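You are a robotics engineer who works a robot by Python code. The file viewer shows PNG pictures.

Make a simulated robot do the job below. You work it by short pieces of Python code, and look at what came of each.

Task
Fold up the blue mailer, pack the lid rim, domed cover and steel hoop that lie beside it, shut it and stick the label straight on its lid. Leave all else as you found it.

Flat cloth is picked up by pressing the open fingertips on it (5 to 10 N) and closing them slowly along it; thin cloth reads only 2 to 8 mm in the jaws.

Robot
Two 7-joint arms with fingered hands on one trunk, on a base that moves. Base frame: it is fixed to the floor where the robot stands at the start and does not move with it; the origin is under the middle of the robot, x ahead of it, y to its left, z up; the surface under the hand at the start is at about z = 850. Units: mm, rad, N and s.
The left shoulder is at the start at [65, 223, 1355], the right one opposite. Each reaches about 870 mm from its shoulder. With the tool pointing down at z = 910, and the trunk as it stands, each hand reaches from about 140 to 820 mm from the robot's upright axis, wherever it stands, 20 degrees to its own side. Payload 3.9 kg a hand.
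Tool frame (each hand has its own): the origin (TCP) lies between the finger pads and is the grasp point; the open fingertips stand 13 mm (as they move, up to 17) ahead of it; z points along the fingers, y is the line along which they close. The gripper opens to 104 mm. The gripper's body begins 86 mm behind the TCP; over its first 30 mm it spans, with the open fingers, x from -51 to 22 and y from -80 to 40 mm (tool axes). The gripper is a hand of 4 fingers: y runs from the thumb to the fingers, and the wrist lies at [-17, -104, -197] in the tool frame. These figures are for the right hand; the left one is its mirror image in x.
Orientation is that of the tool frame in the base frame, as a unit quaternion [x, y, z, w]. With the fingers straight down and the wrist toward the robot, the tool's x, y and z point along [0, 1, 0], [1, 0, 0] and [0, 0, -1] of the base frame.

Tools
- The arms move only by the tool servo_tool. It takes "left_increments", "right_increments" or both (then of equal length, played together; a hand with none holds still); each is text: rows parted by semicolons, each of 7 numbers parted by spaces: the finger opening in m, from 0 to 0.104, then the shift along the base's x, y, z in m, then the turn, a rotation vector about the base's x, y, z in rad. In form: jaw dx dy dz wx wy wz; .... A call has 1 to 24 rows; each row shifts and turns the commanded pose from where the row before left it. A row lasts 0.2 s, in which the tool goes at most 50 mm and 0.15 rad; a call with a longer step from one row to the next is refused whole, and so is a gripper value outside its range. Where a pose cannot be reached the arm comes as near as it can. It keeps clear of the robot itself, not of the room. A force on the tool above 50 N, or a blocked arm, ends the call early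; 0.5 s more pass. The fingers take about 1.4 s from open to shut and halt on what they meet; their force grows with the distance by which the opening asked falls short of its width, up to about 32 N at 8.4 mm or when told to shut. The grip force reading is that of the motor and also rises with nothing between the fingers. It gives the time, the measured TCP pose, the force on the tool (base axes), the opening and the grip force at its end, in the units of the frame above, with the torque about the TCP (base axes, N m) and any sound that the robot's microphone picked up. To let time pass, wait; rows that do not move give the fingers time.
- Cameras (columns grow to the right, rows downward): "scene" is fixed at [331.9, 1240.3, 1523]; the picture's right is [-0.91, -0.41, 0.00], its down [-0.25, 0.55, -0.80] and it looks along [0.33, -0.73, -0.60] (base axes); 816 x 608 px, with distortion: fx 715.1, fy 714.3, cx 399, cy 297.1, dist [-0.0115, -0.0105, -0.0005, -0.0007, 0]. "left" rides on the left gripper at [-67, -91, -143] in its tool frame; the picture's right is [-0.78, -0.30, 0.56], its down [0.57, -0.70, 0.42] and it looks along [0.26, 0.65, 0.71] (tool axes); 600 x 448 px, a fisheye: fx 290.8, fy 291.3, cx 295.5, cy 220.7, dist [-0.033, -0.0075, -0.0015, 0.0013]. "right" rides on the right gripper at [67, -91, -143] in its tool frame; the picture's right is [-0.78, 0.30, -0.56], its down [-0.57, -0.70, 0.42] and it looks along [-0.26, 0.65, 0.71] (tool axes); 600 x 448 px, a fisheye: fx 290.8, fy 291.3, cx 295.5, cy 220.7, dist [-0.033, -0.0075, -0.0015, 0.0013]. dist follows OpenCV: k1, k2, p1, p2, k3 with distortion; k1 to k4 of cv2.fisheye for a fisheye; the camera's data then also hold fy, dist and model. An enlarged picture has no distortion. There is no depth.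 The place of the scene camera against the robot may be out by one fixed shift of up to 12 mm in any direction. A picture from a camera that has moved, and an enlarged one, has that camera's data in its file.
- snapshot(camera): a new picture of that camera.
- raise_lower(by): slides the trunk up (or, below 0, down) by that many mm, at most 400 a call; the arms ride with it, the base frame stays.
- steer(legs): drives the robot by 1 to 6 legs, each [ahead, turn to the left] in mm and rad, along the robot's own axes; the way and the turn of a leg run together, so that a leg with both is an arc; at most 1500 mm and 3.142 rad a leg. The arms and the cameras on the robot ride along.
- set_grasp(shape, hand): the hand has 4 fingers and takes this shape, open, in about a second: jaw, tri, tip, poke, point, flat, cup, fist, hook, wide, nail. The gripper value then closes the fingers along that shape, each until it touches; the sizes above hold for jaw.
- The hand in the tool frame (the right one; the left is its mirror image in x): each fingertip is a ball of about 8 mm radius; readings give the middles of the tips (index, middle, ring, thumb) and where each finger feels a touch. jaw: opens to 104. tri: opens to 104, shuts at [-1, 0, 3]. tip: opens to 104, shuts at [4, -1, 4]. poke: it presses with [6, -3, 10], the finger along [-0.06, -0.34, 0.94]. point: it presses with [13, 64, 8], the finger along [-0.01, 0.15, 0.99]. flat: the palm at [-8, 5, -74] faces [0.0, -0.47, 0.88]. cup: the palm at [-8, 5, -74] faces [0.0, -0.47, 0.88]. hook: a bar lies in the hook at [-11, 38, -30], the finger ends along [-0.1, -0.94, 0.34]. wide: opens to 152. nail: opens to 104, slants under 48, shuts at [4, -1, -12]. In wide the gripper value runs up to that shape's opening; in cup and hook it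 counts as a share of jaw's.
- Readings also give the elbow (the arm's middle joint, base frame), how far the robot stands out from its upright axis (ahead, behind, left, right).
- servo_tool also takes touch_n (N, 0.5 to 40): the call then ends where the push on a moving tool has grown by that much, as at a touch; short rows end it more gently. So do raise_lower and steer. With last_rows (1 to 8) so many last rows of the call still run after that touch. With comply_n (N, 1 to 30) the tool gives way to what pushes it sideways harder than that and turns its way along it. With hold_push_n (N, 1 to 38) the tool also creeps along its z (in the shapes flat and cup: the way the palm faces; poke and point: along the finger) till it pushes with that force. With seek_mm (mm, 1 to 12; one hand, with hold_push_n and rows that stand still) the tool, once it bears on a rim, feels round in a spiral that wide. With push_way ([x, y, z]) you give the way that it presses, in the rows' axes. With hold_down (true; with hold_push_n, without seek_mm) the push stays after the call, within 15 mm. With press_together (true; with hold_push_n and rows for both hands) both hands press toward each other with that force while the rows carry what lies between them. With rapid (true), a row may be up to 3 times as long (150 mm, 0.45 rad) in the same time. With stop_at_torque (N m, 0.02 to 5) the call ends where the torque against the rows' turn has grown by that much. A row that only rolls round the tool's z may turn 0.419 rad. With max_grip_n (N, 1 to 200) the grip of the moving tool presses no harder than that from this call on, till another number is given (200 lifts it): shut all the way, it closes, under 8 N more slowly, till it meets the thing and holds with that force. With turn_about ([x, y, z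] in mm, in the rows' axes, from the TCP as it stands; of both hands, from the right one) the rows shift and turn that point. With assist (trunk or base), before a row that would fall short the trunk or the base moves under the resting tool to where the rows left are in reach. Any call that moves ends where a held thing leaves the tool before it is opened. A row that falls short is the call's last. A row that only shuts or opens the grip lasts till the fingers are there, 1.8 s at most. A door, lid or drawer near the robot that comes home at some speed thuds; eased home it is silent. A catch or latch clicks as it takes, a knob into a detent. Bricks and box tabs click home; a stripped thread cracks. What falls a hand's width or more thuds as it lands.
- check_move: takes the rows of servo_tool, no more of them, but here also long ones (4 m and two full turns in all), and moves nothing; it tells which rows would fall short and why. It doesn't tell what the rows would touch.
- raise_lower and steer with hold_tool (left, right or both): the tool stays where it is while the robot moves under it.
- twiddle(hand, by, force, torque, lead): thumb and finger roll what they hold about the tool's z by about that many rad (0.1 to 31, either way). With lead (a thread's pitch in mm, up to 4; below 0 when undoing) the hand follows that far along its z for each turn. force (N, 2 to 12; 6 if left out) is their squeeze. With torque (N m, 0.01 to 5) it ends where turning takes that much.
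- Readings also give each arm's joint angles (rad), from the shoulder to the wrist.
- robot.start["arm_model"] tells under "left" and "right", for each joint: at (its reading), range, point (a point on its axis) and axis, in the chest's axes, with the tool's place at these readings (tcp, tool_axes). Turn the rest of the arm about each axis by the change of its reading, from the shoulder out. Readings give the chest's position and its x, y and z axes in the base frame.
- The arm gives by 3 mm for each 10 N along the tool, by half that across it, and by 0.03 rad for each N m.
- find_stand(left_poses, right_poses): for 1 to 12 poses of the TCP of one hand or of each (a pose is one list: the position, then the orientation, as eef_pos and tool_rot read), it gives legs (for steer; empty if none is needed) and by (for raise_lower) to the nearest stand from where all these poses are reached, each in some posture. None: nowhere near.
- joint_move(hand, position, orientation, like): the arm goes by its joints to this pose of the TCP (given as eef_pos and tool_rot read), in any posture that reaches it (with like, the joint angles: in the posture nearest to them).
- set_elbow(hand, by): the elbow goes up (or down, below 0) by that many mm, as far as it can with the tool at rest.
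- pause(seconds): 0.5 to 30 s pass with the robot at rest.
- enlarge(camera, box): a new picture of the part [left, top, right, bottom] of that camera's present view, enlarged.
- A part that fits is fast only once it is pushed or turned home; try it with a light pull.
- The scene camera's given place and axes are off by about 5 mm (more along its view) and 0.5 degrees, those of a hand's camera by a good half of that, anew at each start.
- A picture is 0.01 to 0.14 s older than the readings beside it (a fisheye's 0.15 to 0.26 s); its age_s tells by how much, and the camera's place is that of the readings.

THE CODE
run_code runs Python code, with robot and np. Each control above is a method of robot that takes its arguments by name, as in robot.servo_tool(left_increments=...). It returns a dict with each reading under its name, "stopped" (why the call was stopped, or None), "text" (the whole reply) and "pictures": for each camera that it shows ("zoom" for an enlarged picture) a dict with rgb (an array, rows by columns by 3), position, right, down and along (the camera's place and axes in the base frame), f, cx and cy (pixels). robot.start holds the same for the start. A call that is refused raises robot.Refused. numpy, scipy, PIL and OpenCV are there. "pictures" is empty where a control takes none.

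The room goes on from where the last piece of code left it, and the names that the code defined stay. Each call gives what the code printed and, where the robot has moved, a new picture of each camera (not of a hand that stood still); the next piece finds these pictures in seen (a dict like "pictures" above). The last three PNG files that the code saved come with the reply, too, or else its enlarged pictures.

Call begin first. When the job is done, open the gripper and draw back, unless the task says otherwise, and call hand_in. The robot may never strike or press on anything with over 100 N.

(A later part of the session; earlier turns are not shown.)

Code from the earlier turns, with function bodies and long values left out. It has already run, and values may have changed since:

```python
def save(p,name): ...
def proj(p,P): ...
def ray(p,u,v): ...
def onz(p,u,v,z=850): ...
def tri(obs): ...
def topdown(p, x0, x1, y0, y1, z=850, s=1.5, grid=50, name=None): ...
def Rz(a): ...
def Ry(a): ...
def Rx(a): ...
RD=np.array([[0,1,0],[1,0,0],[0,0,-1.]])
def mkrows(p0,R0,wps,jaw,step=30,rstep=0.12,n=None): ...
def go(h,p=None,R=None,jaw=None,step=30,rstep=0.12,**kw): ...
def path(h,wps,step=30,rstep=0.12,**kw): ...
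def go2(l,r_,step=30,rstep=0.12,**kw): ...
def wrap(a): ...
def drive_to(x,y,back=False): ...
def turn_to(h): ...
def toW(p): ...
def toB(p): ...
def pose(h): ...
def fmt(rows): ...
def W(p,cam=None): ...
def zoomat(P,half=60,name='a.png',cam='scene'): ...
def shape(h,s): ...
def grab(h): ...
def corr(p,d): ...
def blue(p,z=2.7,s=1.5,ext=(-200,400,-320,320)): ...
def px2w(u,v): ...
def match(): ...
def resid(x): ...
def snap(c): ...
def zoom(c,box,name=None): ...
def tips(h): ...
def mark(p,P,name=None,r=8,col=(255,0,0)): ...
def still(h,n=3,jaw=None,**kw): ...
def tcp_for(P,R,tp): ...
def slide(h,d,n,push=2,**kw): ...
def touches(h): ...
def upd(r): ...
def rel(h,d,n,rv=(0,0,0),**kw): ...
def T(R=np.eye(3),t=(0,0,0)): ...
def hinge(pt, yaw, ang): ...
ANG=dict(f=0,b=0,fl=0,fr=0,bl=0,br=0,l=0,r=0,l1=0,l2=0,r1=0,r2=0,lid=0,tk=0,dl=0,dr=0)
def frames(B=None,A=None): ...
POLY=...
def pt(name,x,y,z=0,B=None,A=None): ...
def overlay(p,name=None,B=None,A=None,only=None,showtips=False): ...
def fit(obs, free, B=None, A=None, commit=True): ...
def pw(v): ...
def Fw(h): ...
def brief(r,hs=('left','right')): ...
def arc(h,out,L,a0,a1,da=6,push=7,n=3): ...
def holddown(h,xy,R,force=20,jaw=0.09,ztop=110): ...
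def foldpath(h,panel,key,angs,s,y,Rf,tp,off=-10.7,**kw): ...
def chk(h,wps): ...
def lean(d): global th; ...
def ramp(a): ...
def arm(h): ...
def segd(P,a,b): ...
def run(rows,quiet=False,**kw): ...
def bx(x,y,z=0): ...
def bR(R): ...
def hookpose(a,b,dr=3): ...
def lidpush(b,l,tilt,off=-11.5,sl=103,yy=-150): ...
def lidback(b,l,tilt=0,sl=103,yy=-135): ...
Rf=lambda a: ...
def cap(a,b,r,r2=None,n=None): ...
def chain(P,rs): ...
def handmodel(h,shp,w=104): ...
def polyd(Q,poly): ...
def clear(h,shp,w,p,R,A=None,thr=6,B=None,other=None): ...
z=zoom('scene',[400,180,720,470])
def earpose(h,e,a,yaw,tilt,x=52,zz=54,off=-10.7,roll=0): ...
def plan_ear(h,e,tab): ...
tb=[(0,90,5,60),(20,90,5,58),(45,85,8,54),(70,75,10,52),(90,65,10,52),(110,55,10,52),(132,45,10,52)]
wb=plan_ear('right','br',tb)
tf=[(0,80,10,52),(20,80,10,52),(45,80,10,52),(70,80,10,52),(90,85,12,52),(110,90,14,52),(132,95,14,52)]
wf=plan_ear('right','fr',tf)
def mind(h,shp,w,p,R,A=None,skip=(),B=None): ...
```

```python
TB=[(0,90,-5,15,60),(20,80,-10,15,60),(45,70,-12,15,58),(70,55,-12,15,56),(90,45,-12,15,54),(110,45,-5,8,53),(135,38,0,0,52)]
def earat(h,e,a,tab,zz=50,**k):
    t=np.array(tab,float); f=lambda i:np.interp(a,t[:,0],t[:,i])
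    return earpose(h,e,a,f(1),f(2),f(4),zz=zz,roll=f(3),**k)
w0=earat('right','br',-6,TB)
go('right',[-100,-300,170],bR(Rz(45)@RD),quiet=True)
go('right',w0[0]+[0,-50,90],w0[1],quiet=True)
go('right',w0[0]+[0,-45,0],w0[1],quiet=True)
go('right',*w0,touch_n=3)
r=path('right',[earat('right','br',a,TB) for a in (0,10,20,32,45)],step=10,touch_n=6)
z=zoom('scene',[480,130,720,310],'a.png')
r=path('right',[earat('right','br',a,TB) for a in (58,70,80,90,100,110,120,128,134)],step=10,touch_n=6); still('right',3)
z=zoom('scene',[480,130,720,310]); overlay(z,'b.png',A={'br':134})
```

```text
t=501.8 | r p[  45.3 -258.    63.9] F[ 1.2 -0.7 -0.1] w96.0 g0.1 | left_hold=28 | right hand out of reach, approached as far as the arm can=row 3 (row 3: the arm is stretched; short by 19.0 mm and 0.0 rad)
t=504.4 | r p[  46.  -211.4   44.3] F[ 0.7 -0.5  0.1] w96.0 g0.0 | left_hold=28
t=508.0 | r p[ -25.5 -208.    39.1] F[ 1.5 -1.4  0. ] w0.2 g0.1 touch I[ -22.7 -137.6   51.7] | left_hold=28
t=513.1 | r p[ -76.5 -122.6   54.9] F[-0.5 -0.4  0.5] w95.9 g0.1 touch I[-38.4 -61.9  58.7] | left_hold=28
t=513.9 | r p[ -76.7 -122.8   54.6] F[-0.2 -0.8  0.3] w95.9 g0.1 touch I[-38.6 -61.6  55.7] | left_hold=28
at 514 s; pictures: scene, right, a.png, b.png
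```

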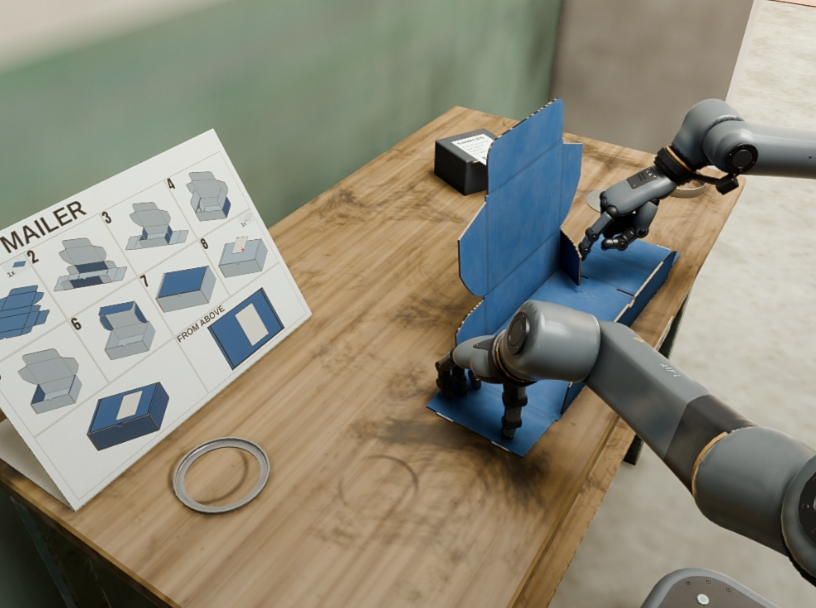

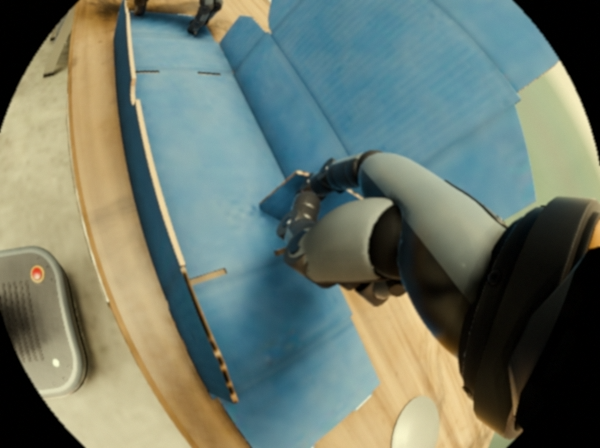

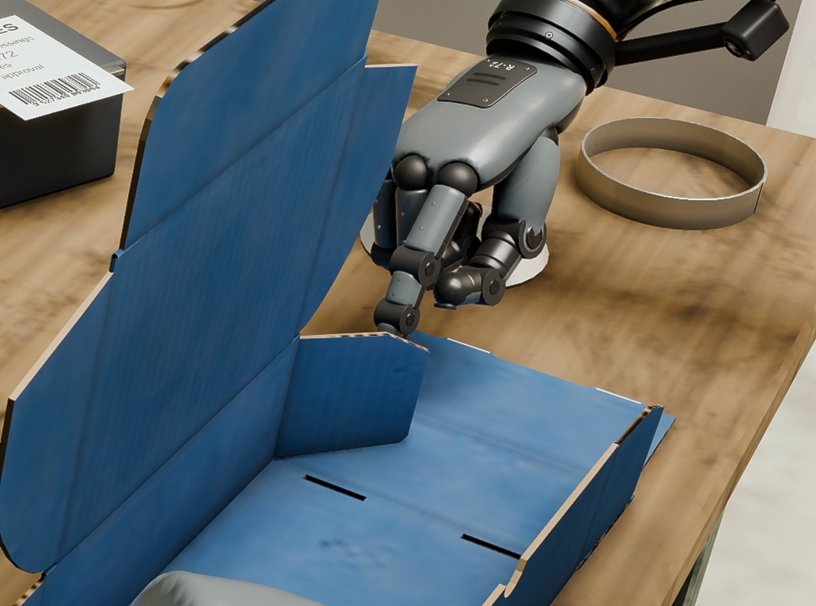

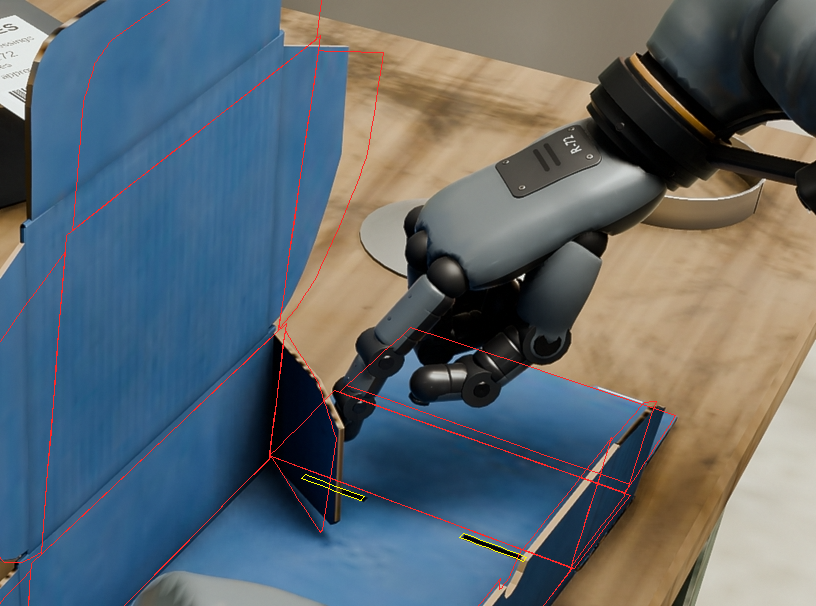

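```python
r=path('right',[earat('right','br',a,TB) for a in (120,105,90,78,66)],step=12)
z=zoom('scene',[500,180,680,315]); overlay(z,'b.png',A={'br':85})
```

```text
t=517.0 | r p[ -55.3 -189.2   40.1] F[ 0.1 -0.2  0. ] w95.9 g0.2 | left_hold=28
at 517 s; pictures: scene, right, b.png
```

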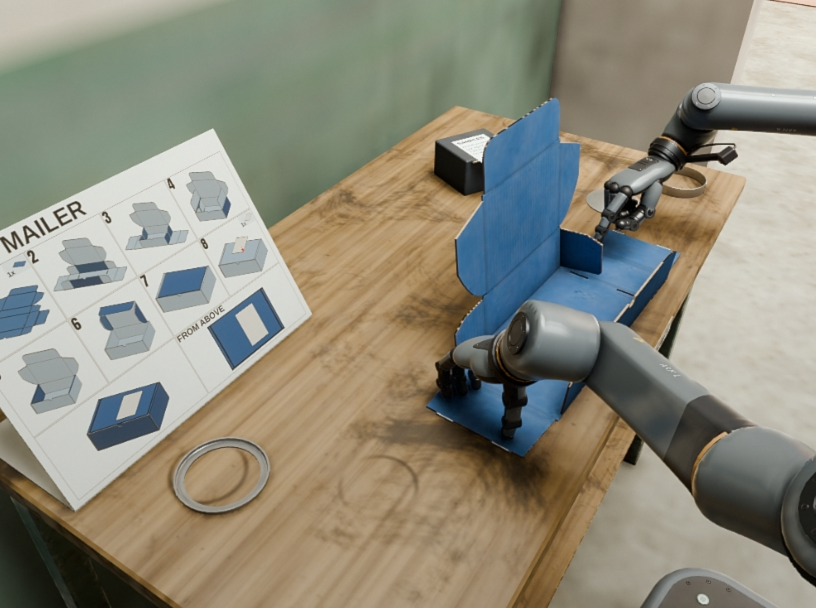

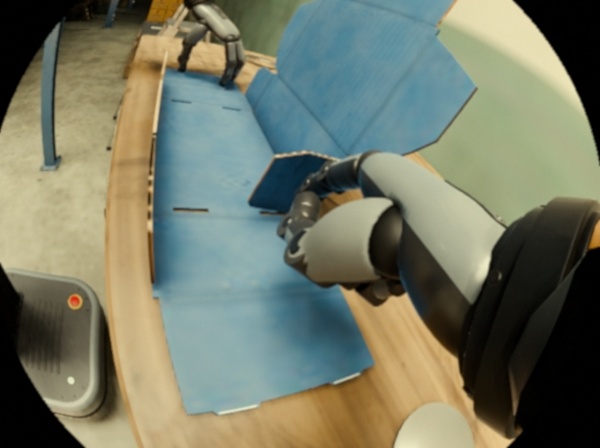

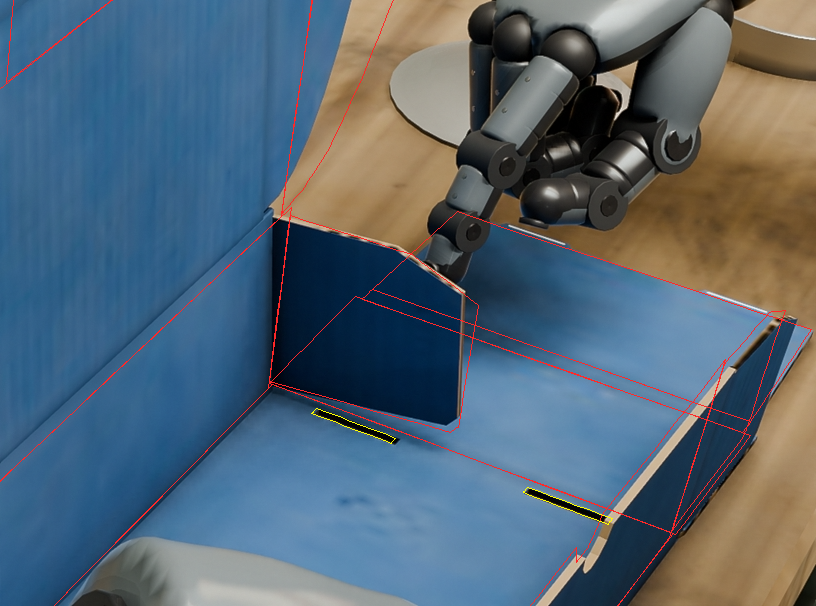

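```python
ANG.update(br=86,b=82,lid=0)
TF=[(0,75,5,0,56),(45,75,5,0,56),(90,80,10,0,54),(135,90,14,0,52)]
for a in (0,45,90,110,135): print(a,clear('right','point',0,*earat('right','fr',a,TF),A={'fr':a},thr=8))
w0=earat('right','fr',-8,TF)
rel('right',[-10,-25,70],3,quiet=True)
go('right',w0[0]+[-5,0,60],w0[1],quiet=True)
go('right',*w0,touch_n=3)
r=path('right',[earat('right','fr',a,TF) for a in (0,10,20,32,45,58,70,80,90,100,110,120,128,135)],step=10,touch_n=6); still('right',3)
z=zoom('scene',[540,180,720,315]); overlay(z,'a.png',A={'fr':134})
r=path('right',[earat('right','fr',a,TF) for a in (120,105,90,78,66)],step=12)
z=zoom('scene',[540,180,720,315]); overlay(z,'b.png',A={'fr':86})
```

```text
0 I-fr -1
45 I-fr -0
90 I-fr -0
110 I-fr -1
135 I-fr -1
t=523.2 | r p[-157.6 -228.2   59.9] F[-0.9 -0.1  0. ] w95.9 g0.0 | left_hold=28
t=526.7 STOP:stopped in row 10 (right hand): the force on the tool changed by as much as was asked; the commanded | r p[-103.3 -210.1   61.3] F[-3.4 -3.2  1.6] w0.0 g0.0 touch I[-102.7 -138.2   48.7] | left_hold=28
t=527.7 | r p[-103.3 -209.7   61.2] F[-2.6 -2.   1.4] w0.0 g0.0 touch I[-103.2 -138.1   49. ] | left_hold=28
t=531.7 | r p[ -91.7 -199.6   59.9] F[-1.3 -0.8  0. ] w96.0 g0.1 touch I[ -91.1 -138.5   43.4] | left_hold=28
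at 532 s; pictures: scene, right, a.png, b.png
```

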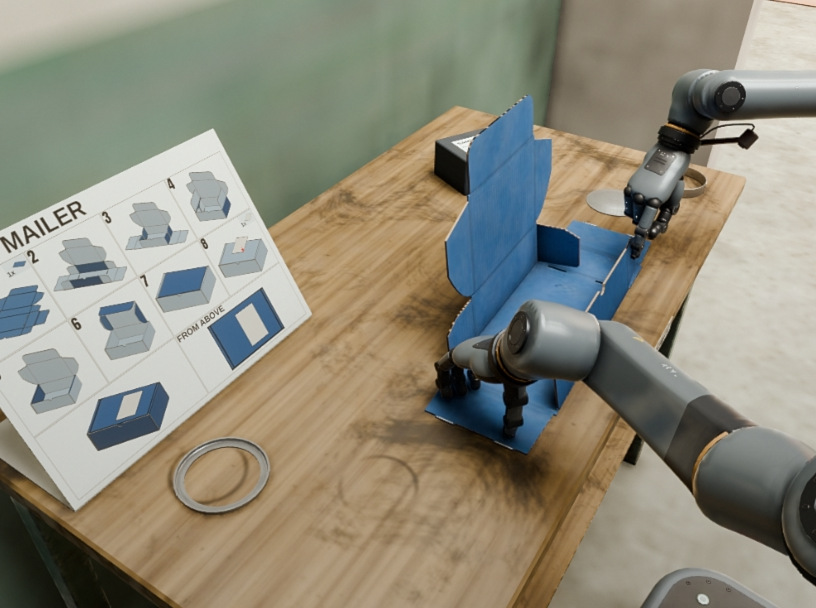

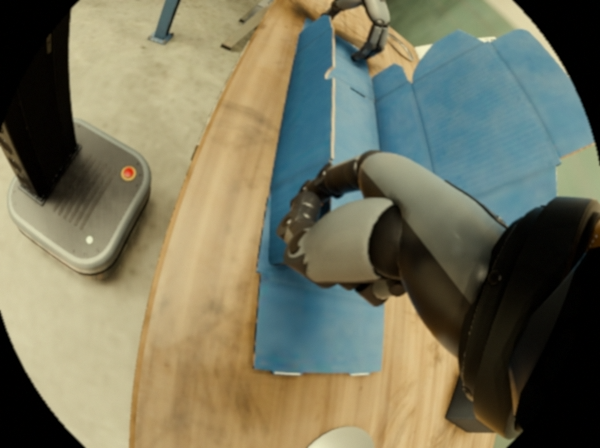

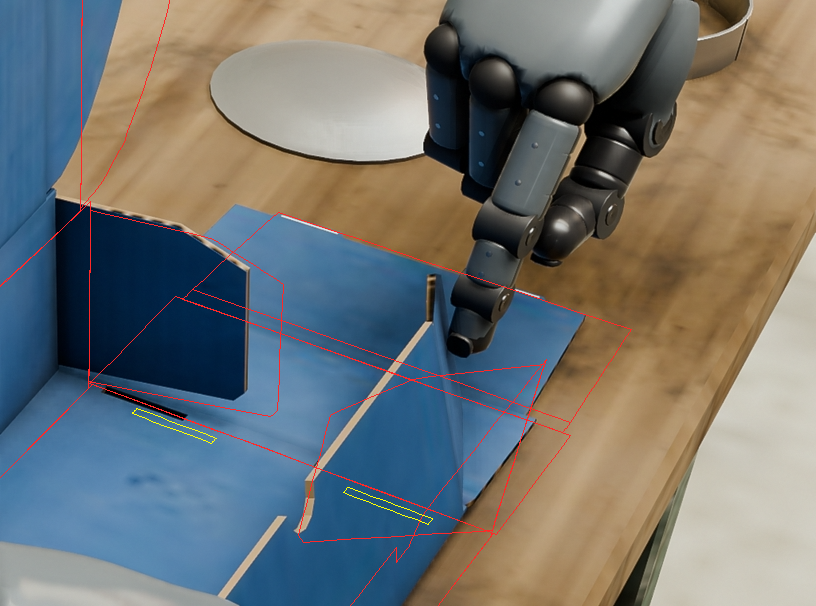

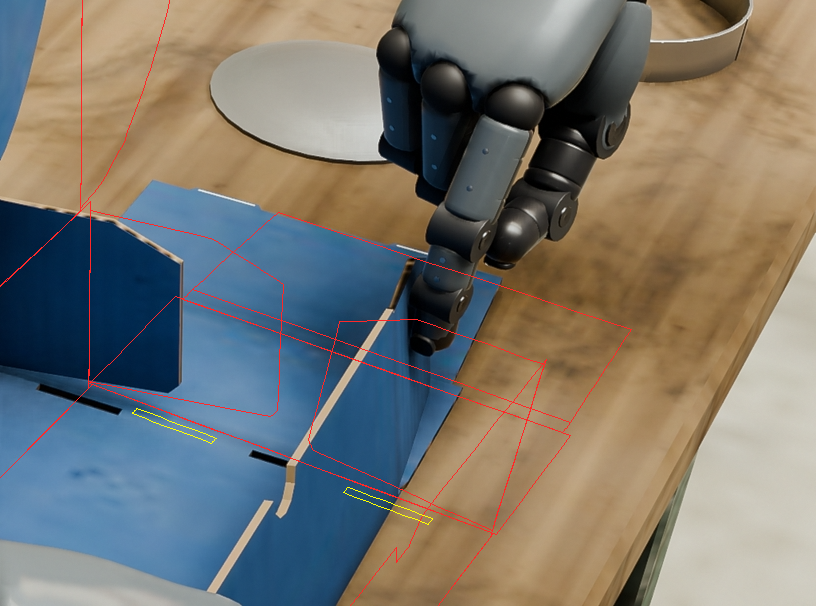

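```python
rel('right',[-30,-10,0],4); rel('right',[-25,-10,50],4,quiet=True)
z=zoom('scene',[400,150,740,470]); overlay(z,'b.png')
```

```text
t=533.5 | r p[-121.6 -208.3   61.8] F[ 0.2  0.5 -0.5] w96.0 g0.0 | left_hold=28
at 535 s; pictures: scene, right, b.png
```

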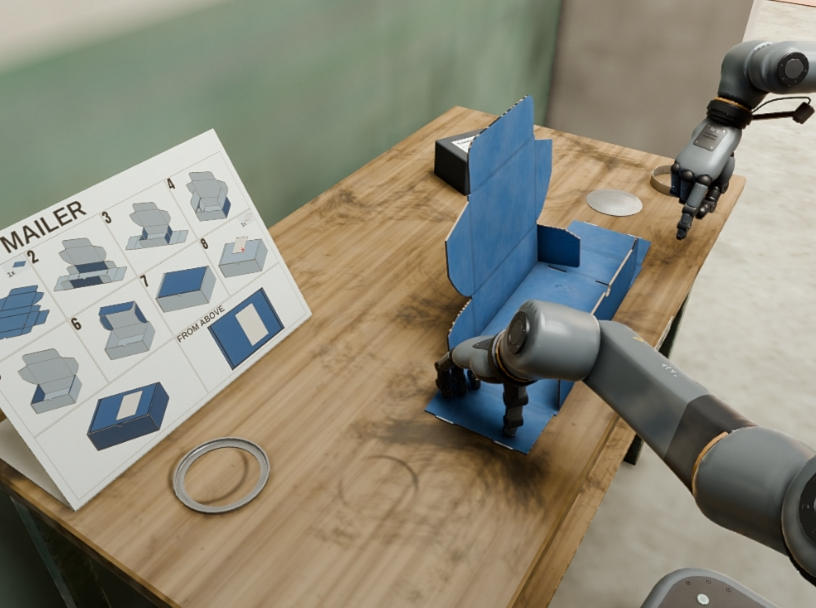

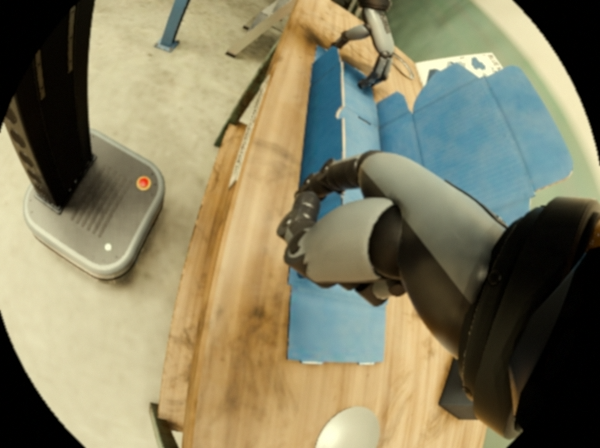

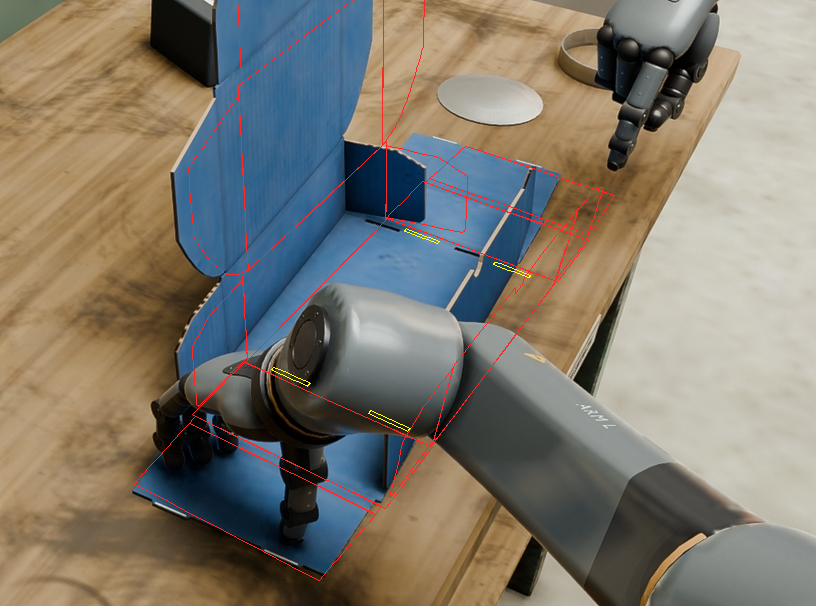

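```python
fit([(z,(132,491),'l2',(73,-71)),(z,(320,579),'l2',(73,71)),(z,(411,133),'r2',(73,71)),(z,(559,173),'r2',(73,-71))],['x','y','yaw'])
z=zoom('scene',[560,200,696,302],'a.png')
go('right',[-150,-330,90],bR(Rz(35)@RD),quiet=True)
pr=snap('right'); save(pr,'b.png')
```

```text
{'x': np.float64(-53.9), 'y': np.float64(19.7), 'yaw': np.float64(10.7)} res [2.  3.3 0.9 2.1]
at 537 s; pictures: scene, right, a.png, b.png
```

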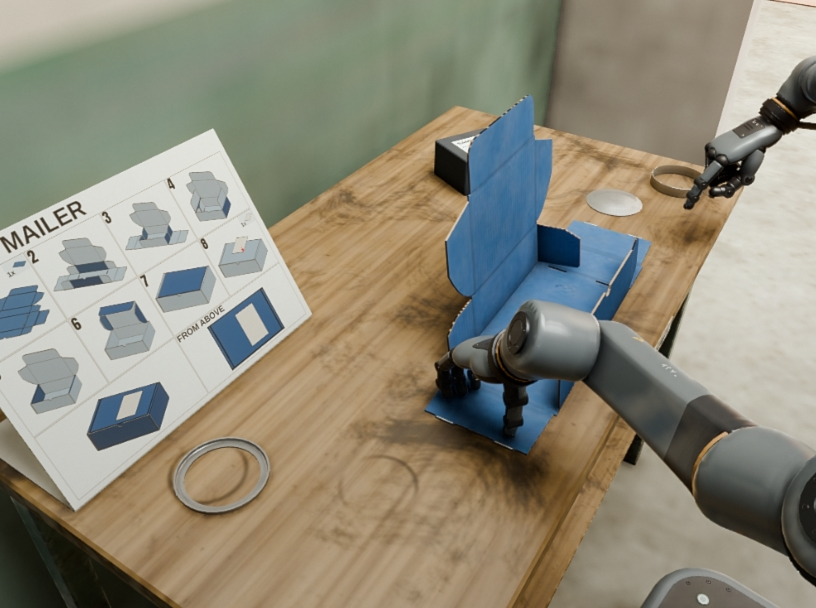

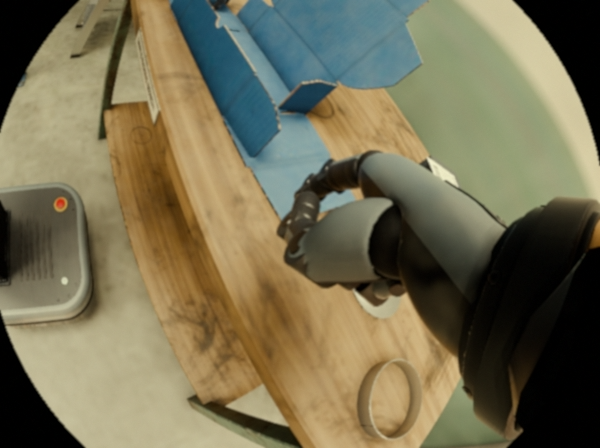

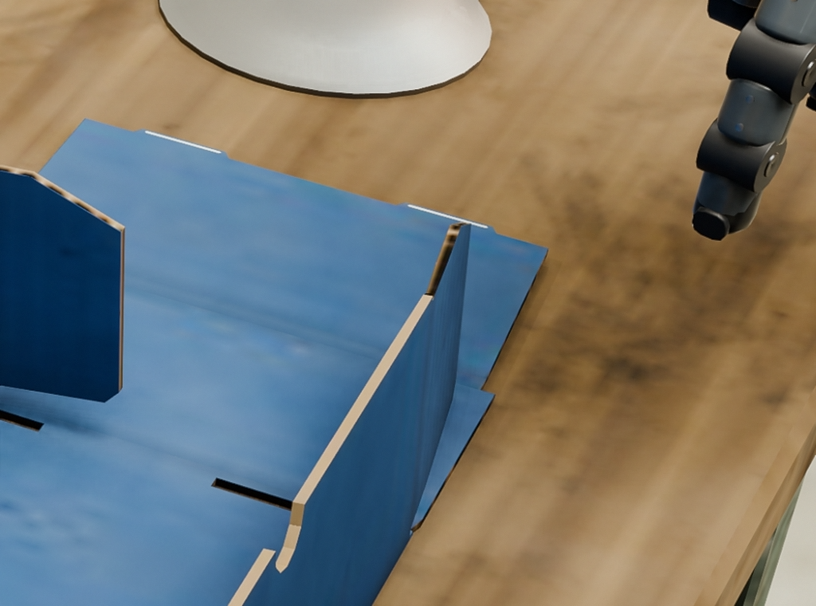

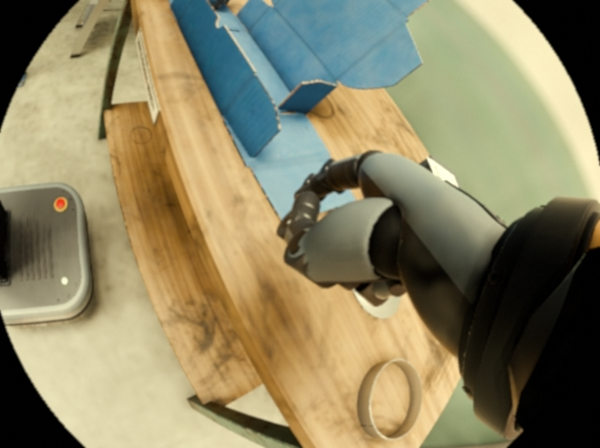

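```python
fit([(z,(424,294),'f',(75,117)),(z,(294,502),'f',(75,10)),(z,(456,385),'fr',(68,-3,-2.7)),(z,(123,229),'br',(70.5,57)),(z,(107,402),'br',(68,3)),(z,(85,119),'r2',(73,71)),(z,(548,249),'r2',(73,-71)),(z,(494,393),'r',(73,-77))],['f','fr','b','br','x','y','yaw'],A={'f':100,'fr':15})
overlay(z,'a.png')
```

```text
{'f': np.float64(97.6), 'fr': np.float64(8.2), 'b': np.float64(82.8), 'br': np.float64(90.0), 'x': np.float64(-55.2), 'y': np.float64(17.3), 'yaw': np.float64(10.7)} res [2.2 1.5 2.2 0.1 0.1 0.8 0.9 0.6]
at 537 s; pictures: a.png
```

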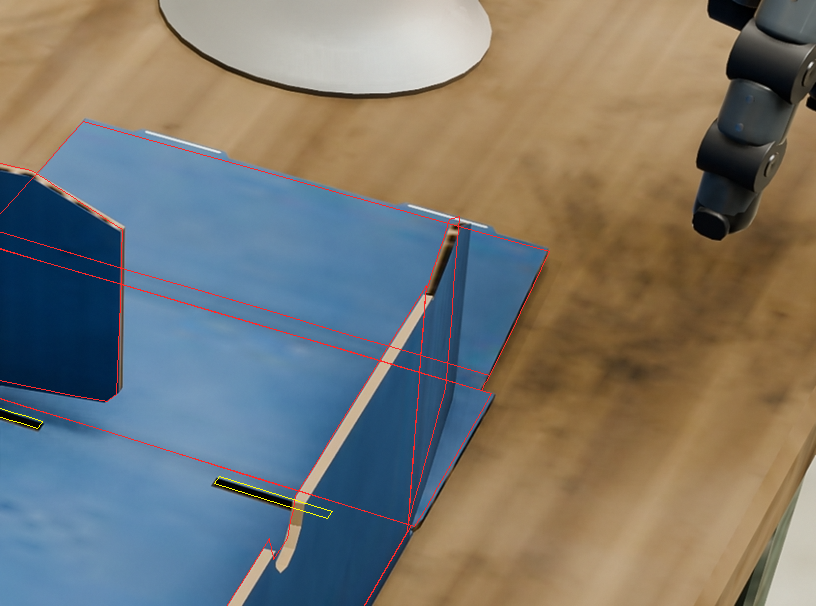

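```python
Rh_=bR(Rz(-72)@RD)
print(clear('left','jaw',90,bx(8,45,14),Rh_,thr=12))
rel('left',[0,0,115],4,quiet=True)
holddown('left',bx(8,45),Rh_,force=25,jaw=0.09,ztop=125)
PT=np.array([12.5,62.5,0.5])
def wallpull(a,y=75):
    R=bR(Rz(30)@Ry(12)@RD); return (tcp_for(pt('f',62,y,8,A={'f':a}),R,PT),R)
for a in(115,98,65): print(a,clear('right','point',0,*wallpull(a),A={'f':min(a,98)},thr=8,other=('left','jaw',90,*pose('left'))))
```

```text
I-table 3, I-base 0, M-table 3, M-base 0, R-table 7, R-base 4, R-b 12, T-table 4, T-base 2
t=544.2 STOP:stopped in row 5 (left hand): the force on the tool changed by as much as was asked; the commanded p | l p[-55.1  61.9  15.5] F[ 0.3  0.1 -0.3] w89.0 g0.0
t=545.7 | l p[-54.3  60.3  12.8] F[-1.4  1.3 18.1] w89.1 g0.1 touch M[-22.1  18.7   2.5] T[-82.9 109.5   2.6] | left_hold=25
115 T-f 2
98 I-f -3
65 I-f 0
at 546 s; pictures: scene, left
```

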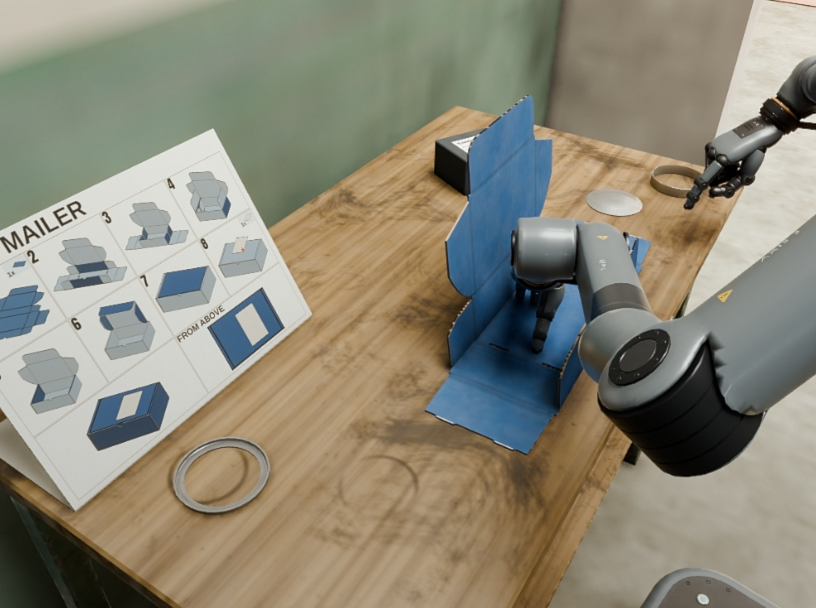

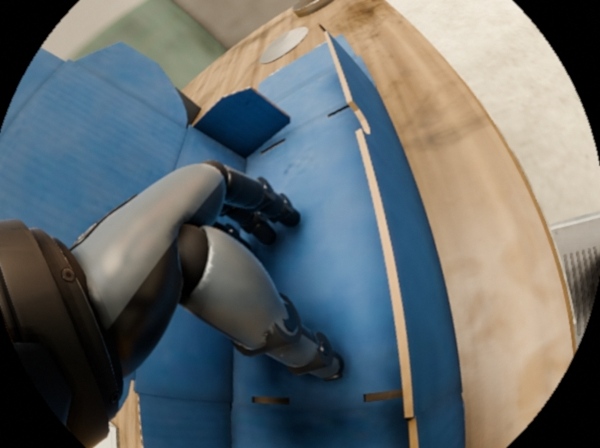

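```python
w=wallpull(112)
go('right',[-150,-250,150],bR(Rz(30)@RD),quiet=True)
go('right',w[0]+[0,0,55],w[1],quiet=True)
go('right',w[0]+[0,0,3],w[1],touch_n=3,quiet=True)
r=path('right',[wallpull(a) for a in (100,90,80,68)],step=10,touch_n=6)
r=path('right',[wallpull(a) for a in (80,90,100)],step=12,quiet=True)
rel('right',[0,0,50],3,quiet=True)
pl=snap('left'); overlay(pl,'a.png',A={'f':88},only=['f','fr','br','base'])
```

```text
t=554.0 | r p[-168.5 -122.2   77.6] F[1.6 0.1 0.7] w0.1 g0.0 touch I[-135.3  -72.8   62.7] | left_hold=25
at 556 s; pictures: scene, right, a.png
```

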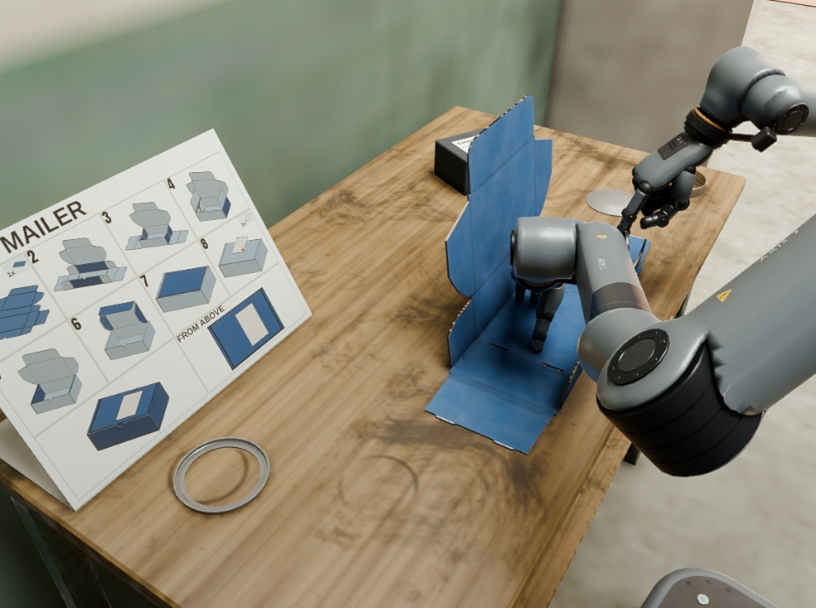

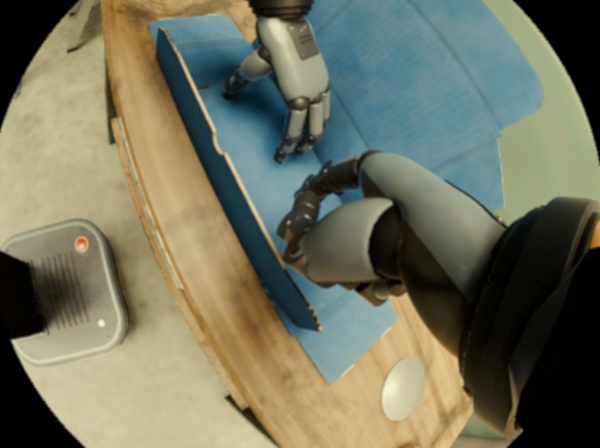

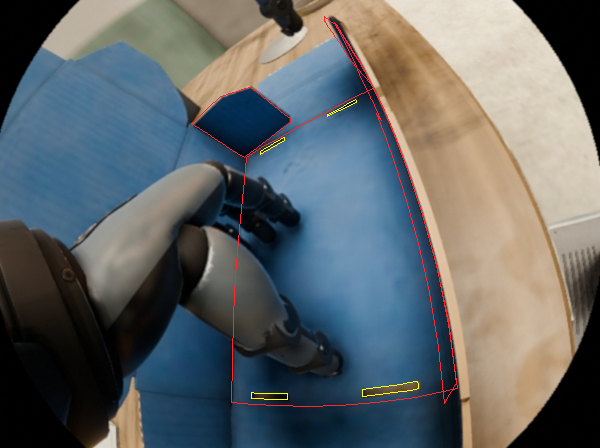

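```python
ANG.update(f=85)
TF=[(0,80,10,0,58,17),(45,75,10,0,58,18),(70,70,10,0,56,28),(90,75,12,0,54,45),(110,85,14,0,53,51),(135,90,14,0,52,52)]
def earat(h,e,a,tab,**k):
    t=np.array(tab,float); f=lambda i:np.interp(a,t[:,0],t[:,i])
    return earpose(h,e,a,f(1),f(2),f(4),zz=f(5),roll=f(3),**k)
for a in (0,45,60,70,80,90,110,135): print(a,clear('right','point',0,*earat('right','fr',a,TF),A={'fr':a},thr=8,other=('left','jaw',90,*pose('left'))))
w0=earat('right','fr',-4,TF)
go('right',w0[0]+[-10,0,100],w0[1],quiet=True)
go('right',*w0,touch_n=3)
r=path('right',[earat('right','fr',a,TF) for a in (8,20,32,45,58)],step=8,touch_n=4)
pl=snap('left'); overlay(pl,'a.png',A={'fr':58},only=['f','fr','br','base'])
```

```text
0 I-fr -5
45 I-fr -1
60 I-fr -1
70 I-fr -1
80 I-fr -1
90 I-fr -1
110 I-fr -1
135 I-fr -0
t=562.6 | r p[-100.  -230.4   28.8] F[-0.6  0.   0.9] w0.1 g0.1 | left_hold=25
t=565.4 | r p[ -58.3 -206.9   42.4] F[-1.3 -2.1 -0.2] w95.9 g0.1 touch I[ -59.6 -136.8   47.7] | left_hold=25
at 565 s; pictures: scene, right, a.png
```

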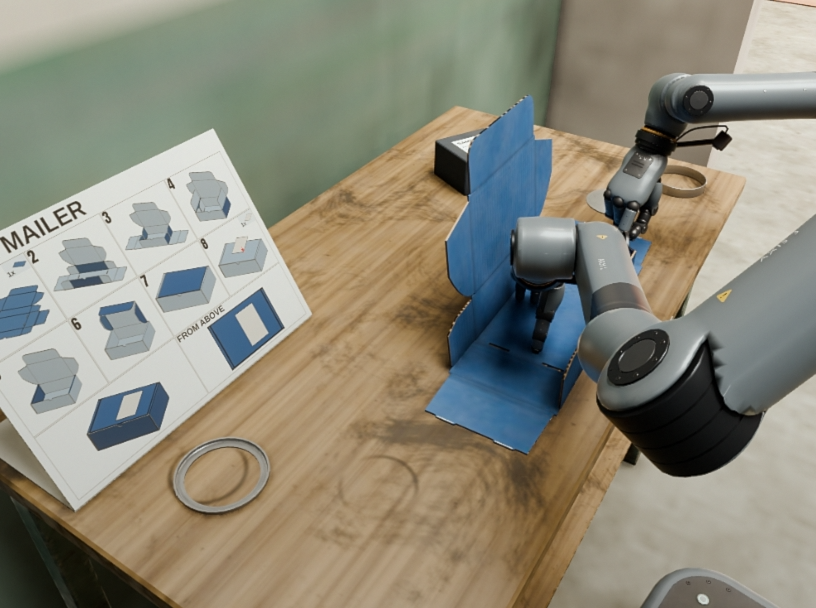

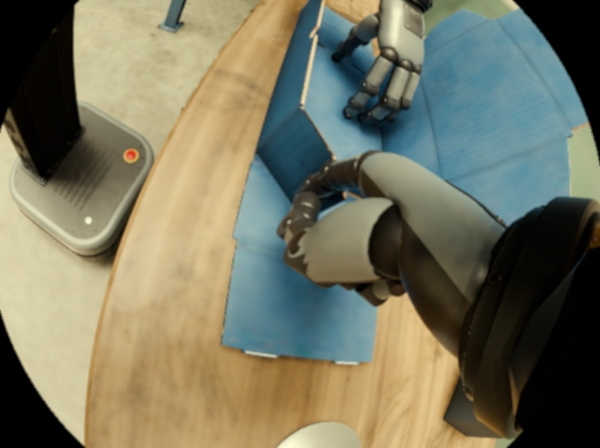

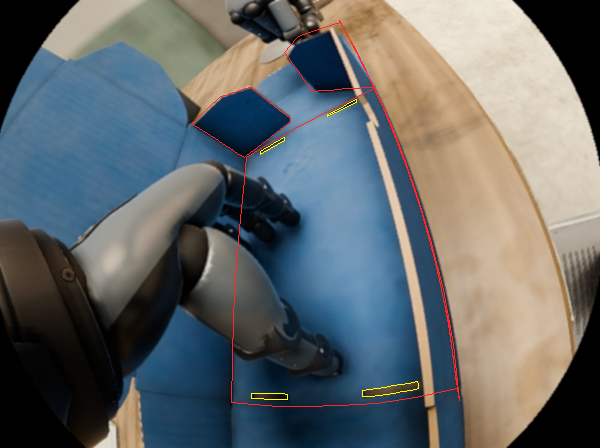

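```python
r=path('right',[earat('right','fr',a,TF) for a in (70,80,90,100,110,120,128,135)],step=8,touch_n=4)
if not r['stopped']:
    still('right',3)
    pl=snap('left'); overlay(pl,'a.png',A={'fr':134},only=['f','fr','br','base'])
    r=path('right',[earat('right','fr',a,TF) for a in (120,105,90)],step=12,quiet=True)
    rel('right',[0,-20,0],2,quiet=True); rel('right',[0,-10,60],3,quiet=True)
    pl=snap('left'); overlay(pl,'b.png',A={'fr':88},only=['f','fr','br','base'])
```

```text
t=569.4 | r p[ -50.9 -132.2   73.7] F[ 0.8 -0.5  0.9] w95.9 g0.0 touch I[-80.5 -69.7  59. ] | left_hold=25
t=570.2 | r p[ -50.7 -132.4   73.7] F[ 0.8 -0.9  0.6] w95.9 g0.0 touch I[-80.6 -69.6  59.3] | left_hold=25
at 574 s; pictures: scene, right, a.png, b.png
```

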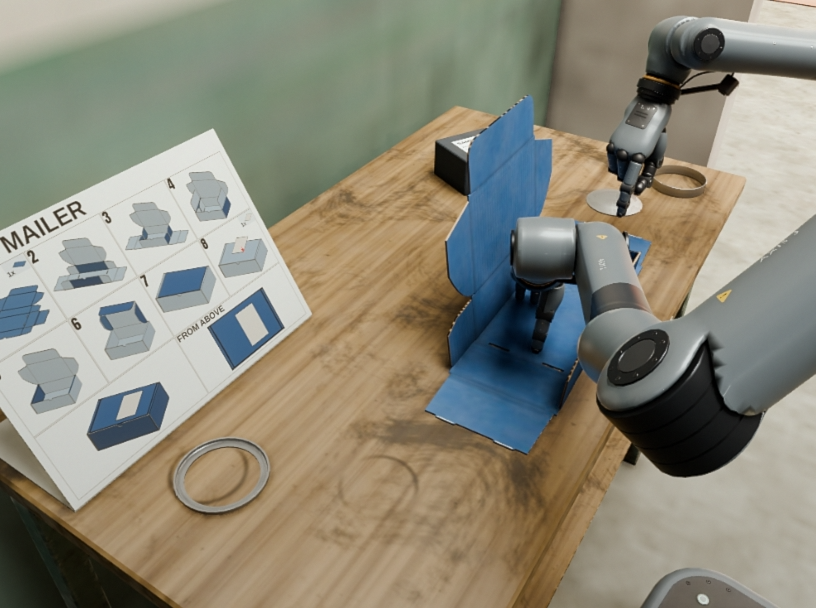

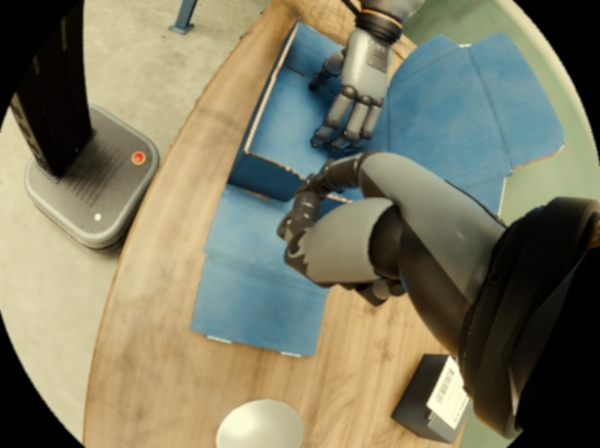

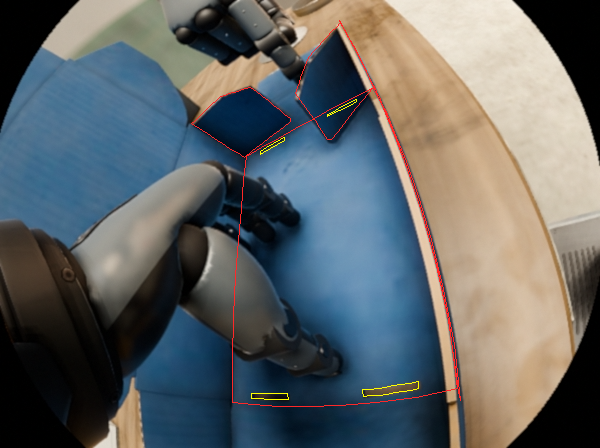

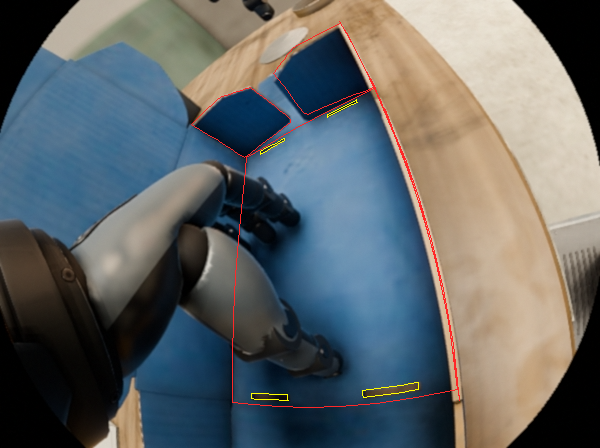

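```python
ANG.update(fr=90,f=86.5)
rel('right',[0,-30,40],2,quiet=True)
shape('right','jaw')
rel('left',[0,0,115],4,quiet=True)
go('left',bx(-20,230,140),bR(Rz(-60)@RD),quiet=True)
Rh_=bR(Rz(72)@RD)
print(clear('right','jaw',80,bx(5,-25,14),Rh_,thr=12))
holddown('right',bx(5,-25),Rh_,force=25,jaw=0.08,ztop=125)
shape('left','point')
TB=[(0,90,-5,15,60,36),(20,80,-10,15,60,38),(45,70,-12,15,58,42),(70,55,-12,15,56,48),(90,45,-12,15,54,50),(110,45,-5,8,53,50),(135,38,0,0,52,50)]
oth=('right','jaw',80,*pose('right'))
for a in (-6,0,20,45,70,90,110,135): print(a,clear('left','point',0,*earat('left','bl',a,TB),A={'bl':max(a,0)},thr=10,other=oth))
w0=earat('left','bl',-7,TB)
chk('left',[(w0[0]+[0,45,90],w0[1]),(w0[0]+[0,45,0],w0[1]),w0]+[earat('left','bl',a,TB) for a in (20,45,90,135)])
print(w0[0],[bx(0,0)])
```

```text
right jaw [[11.7, 59.3, 1.6], [-11.3, 55.5, 5.0], [-34.5, 50.9, 2.1], [1.7, -55.9, 2.9]] 92.8 None
I-table 3, I-base 0, M-table 3, M-base 0, R-table 7, R-base 4, T-table 4, T-base 1
t=585.2 STOP:stopped in row 4 (right hand): the force on the tool changed by as much as was asked; the commanded  | r p[-45.8  -6.8  15.6] F[ 0.   0.  -0.1] w79.1 g0.0 touch M[-29.1  40.4   3.3]
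t=586.7 | r p[-45.7  -4.   14.5] F[-1.2 -0.9 18.7] w79.9 g0.1 touch M[-32.1  40.6   2.6] T[-57.1 -60.1   2.8] | right_hold=25
left point [[-12.7, 64.0, -0.3], [11.2, -8.5, -53.8], [30.1, -10.3, -55.8], [-19.8, 31.8, -26.1]] 0.0 None
-6 I-bl 6
0 I-bl 0
20 I-bl -0
45 I-bl -0
70 I-bl -0
90 I-bl -0
110 I-bl -0
135 I-bl -0
every row is in reach
left fingertips at the last pose, as now bent (base frame): [[526.0, 437.0, 908.0], [491.0, 504.0, 962.0], [503.0, 519.0, 964.0], [498.0, 455.0, 934.0]]
[  7.9 271.   28.2] [array([-55.2,  17.3,   0. ])]
at 588 s; pictures: scene, right, left
```

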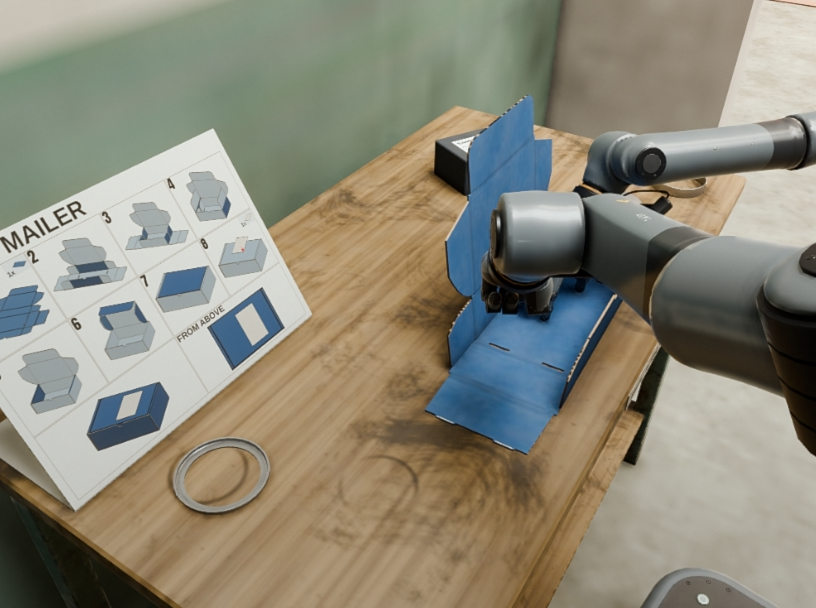

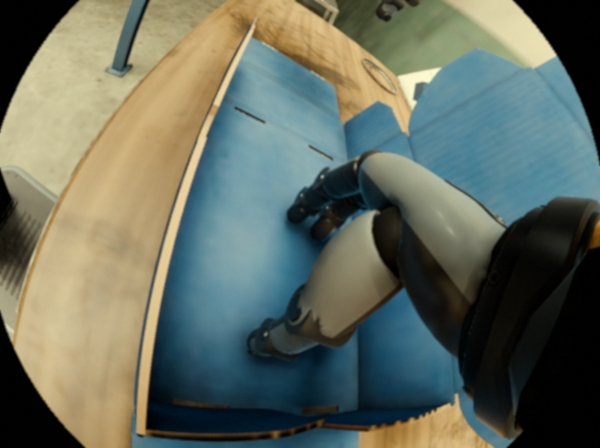

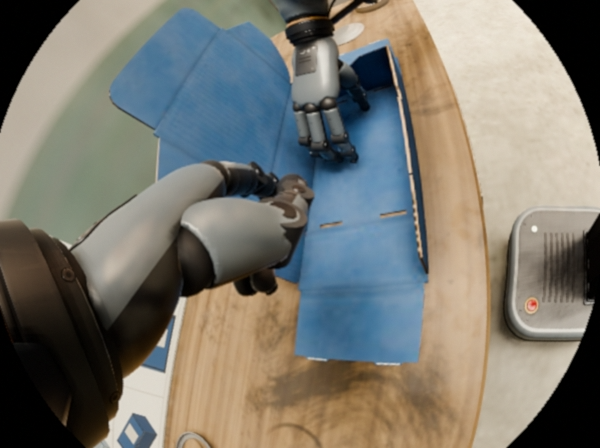

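```python
go('left',w0[0]+[0,45,100],w0[1],quiet=True)
go('left',w0[0]+[0,45,0],w0[1],quiet=True)
go('left',*w0,touch_n=3,quiet=True)
r=path('left',[earat('left','bl',a,TB) for a in (0,10,20,32,45)],step=8,touch_n=4)
if not r['stopped']: r=path('left',[earat('left','bl',a,TB) for a in (58,70,80,90,100,110,120,128,135)],step=8,touch_n=4)
if not r['stopped']:
    still('left',3)
    r=path('left',[earat('left','bl',a,TB) for a in (120,105,90,75)],step=12,quiet=True)
    rel('left',[-10,25,70],3,quiet=True)
pr=snap('right'); overlay(pr,'a.png',A={'bl':88},only=['f','fl','bl','b','base'])
```

```text
t=598.5 | l p[-62.9 246.6  34.1] F[ 0.6  1.4 -0.3] w0.0 g0.1 touch I[-40.7 179.5  47.7] | right_hold=25
t=603.6 | l p[-81.2 152.1  58. ] F[-0.3  0.1  0.3] w0.0 g0.2 touch I[-27.  104.4  52.8] | right_hold=25
t=604.8 | l p[-81.4 152.3  57.8] F[-0.8  0.6  0.2] w0.0 g0.0 touch I[-28.3 105.   53.5] | right_hold=25
at 609 s; pictures: scene, left, a.png
```

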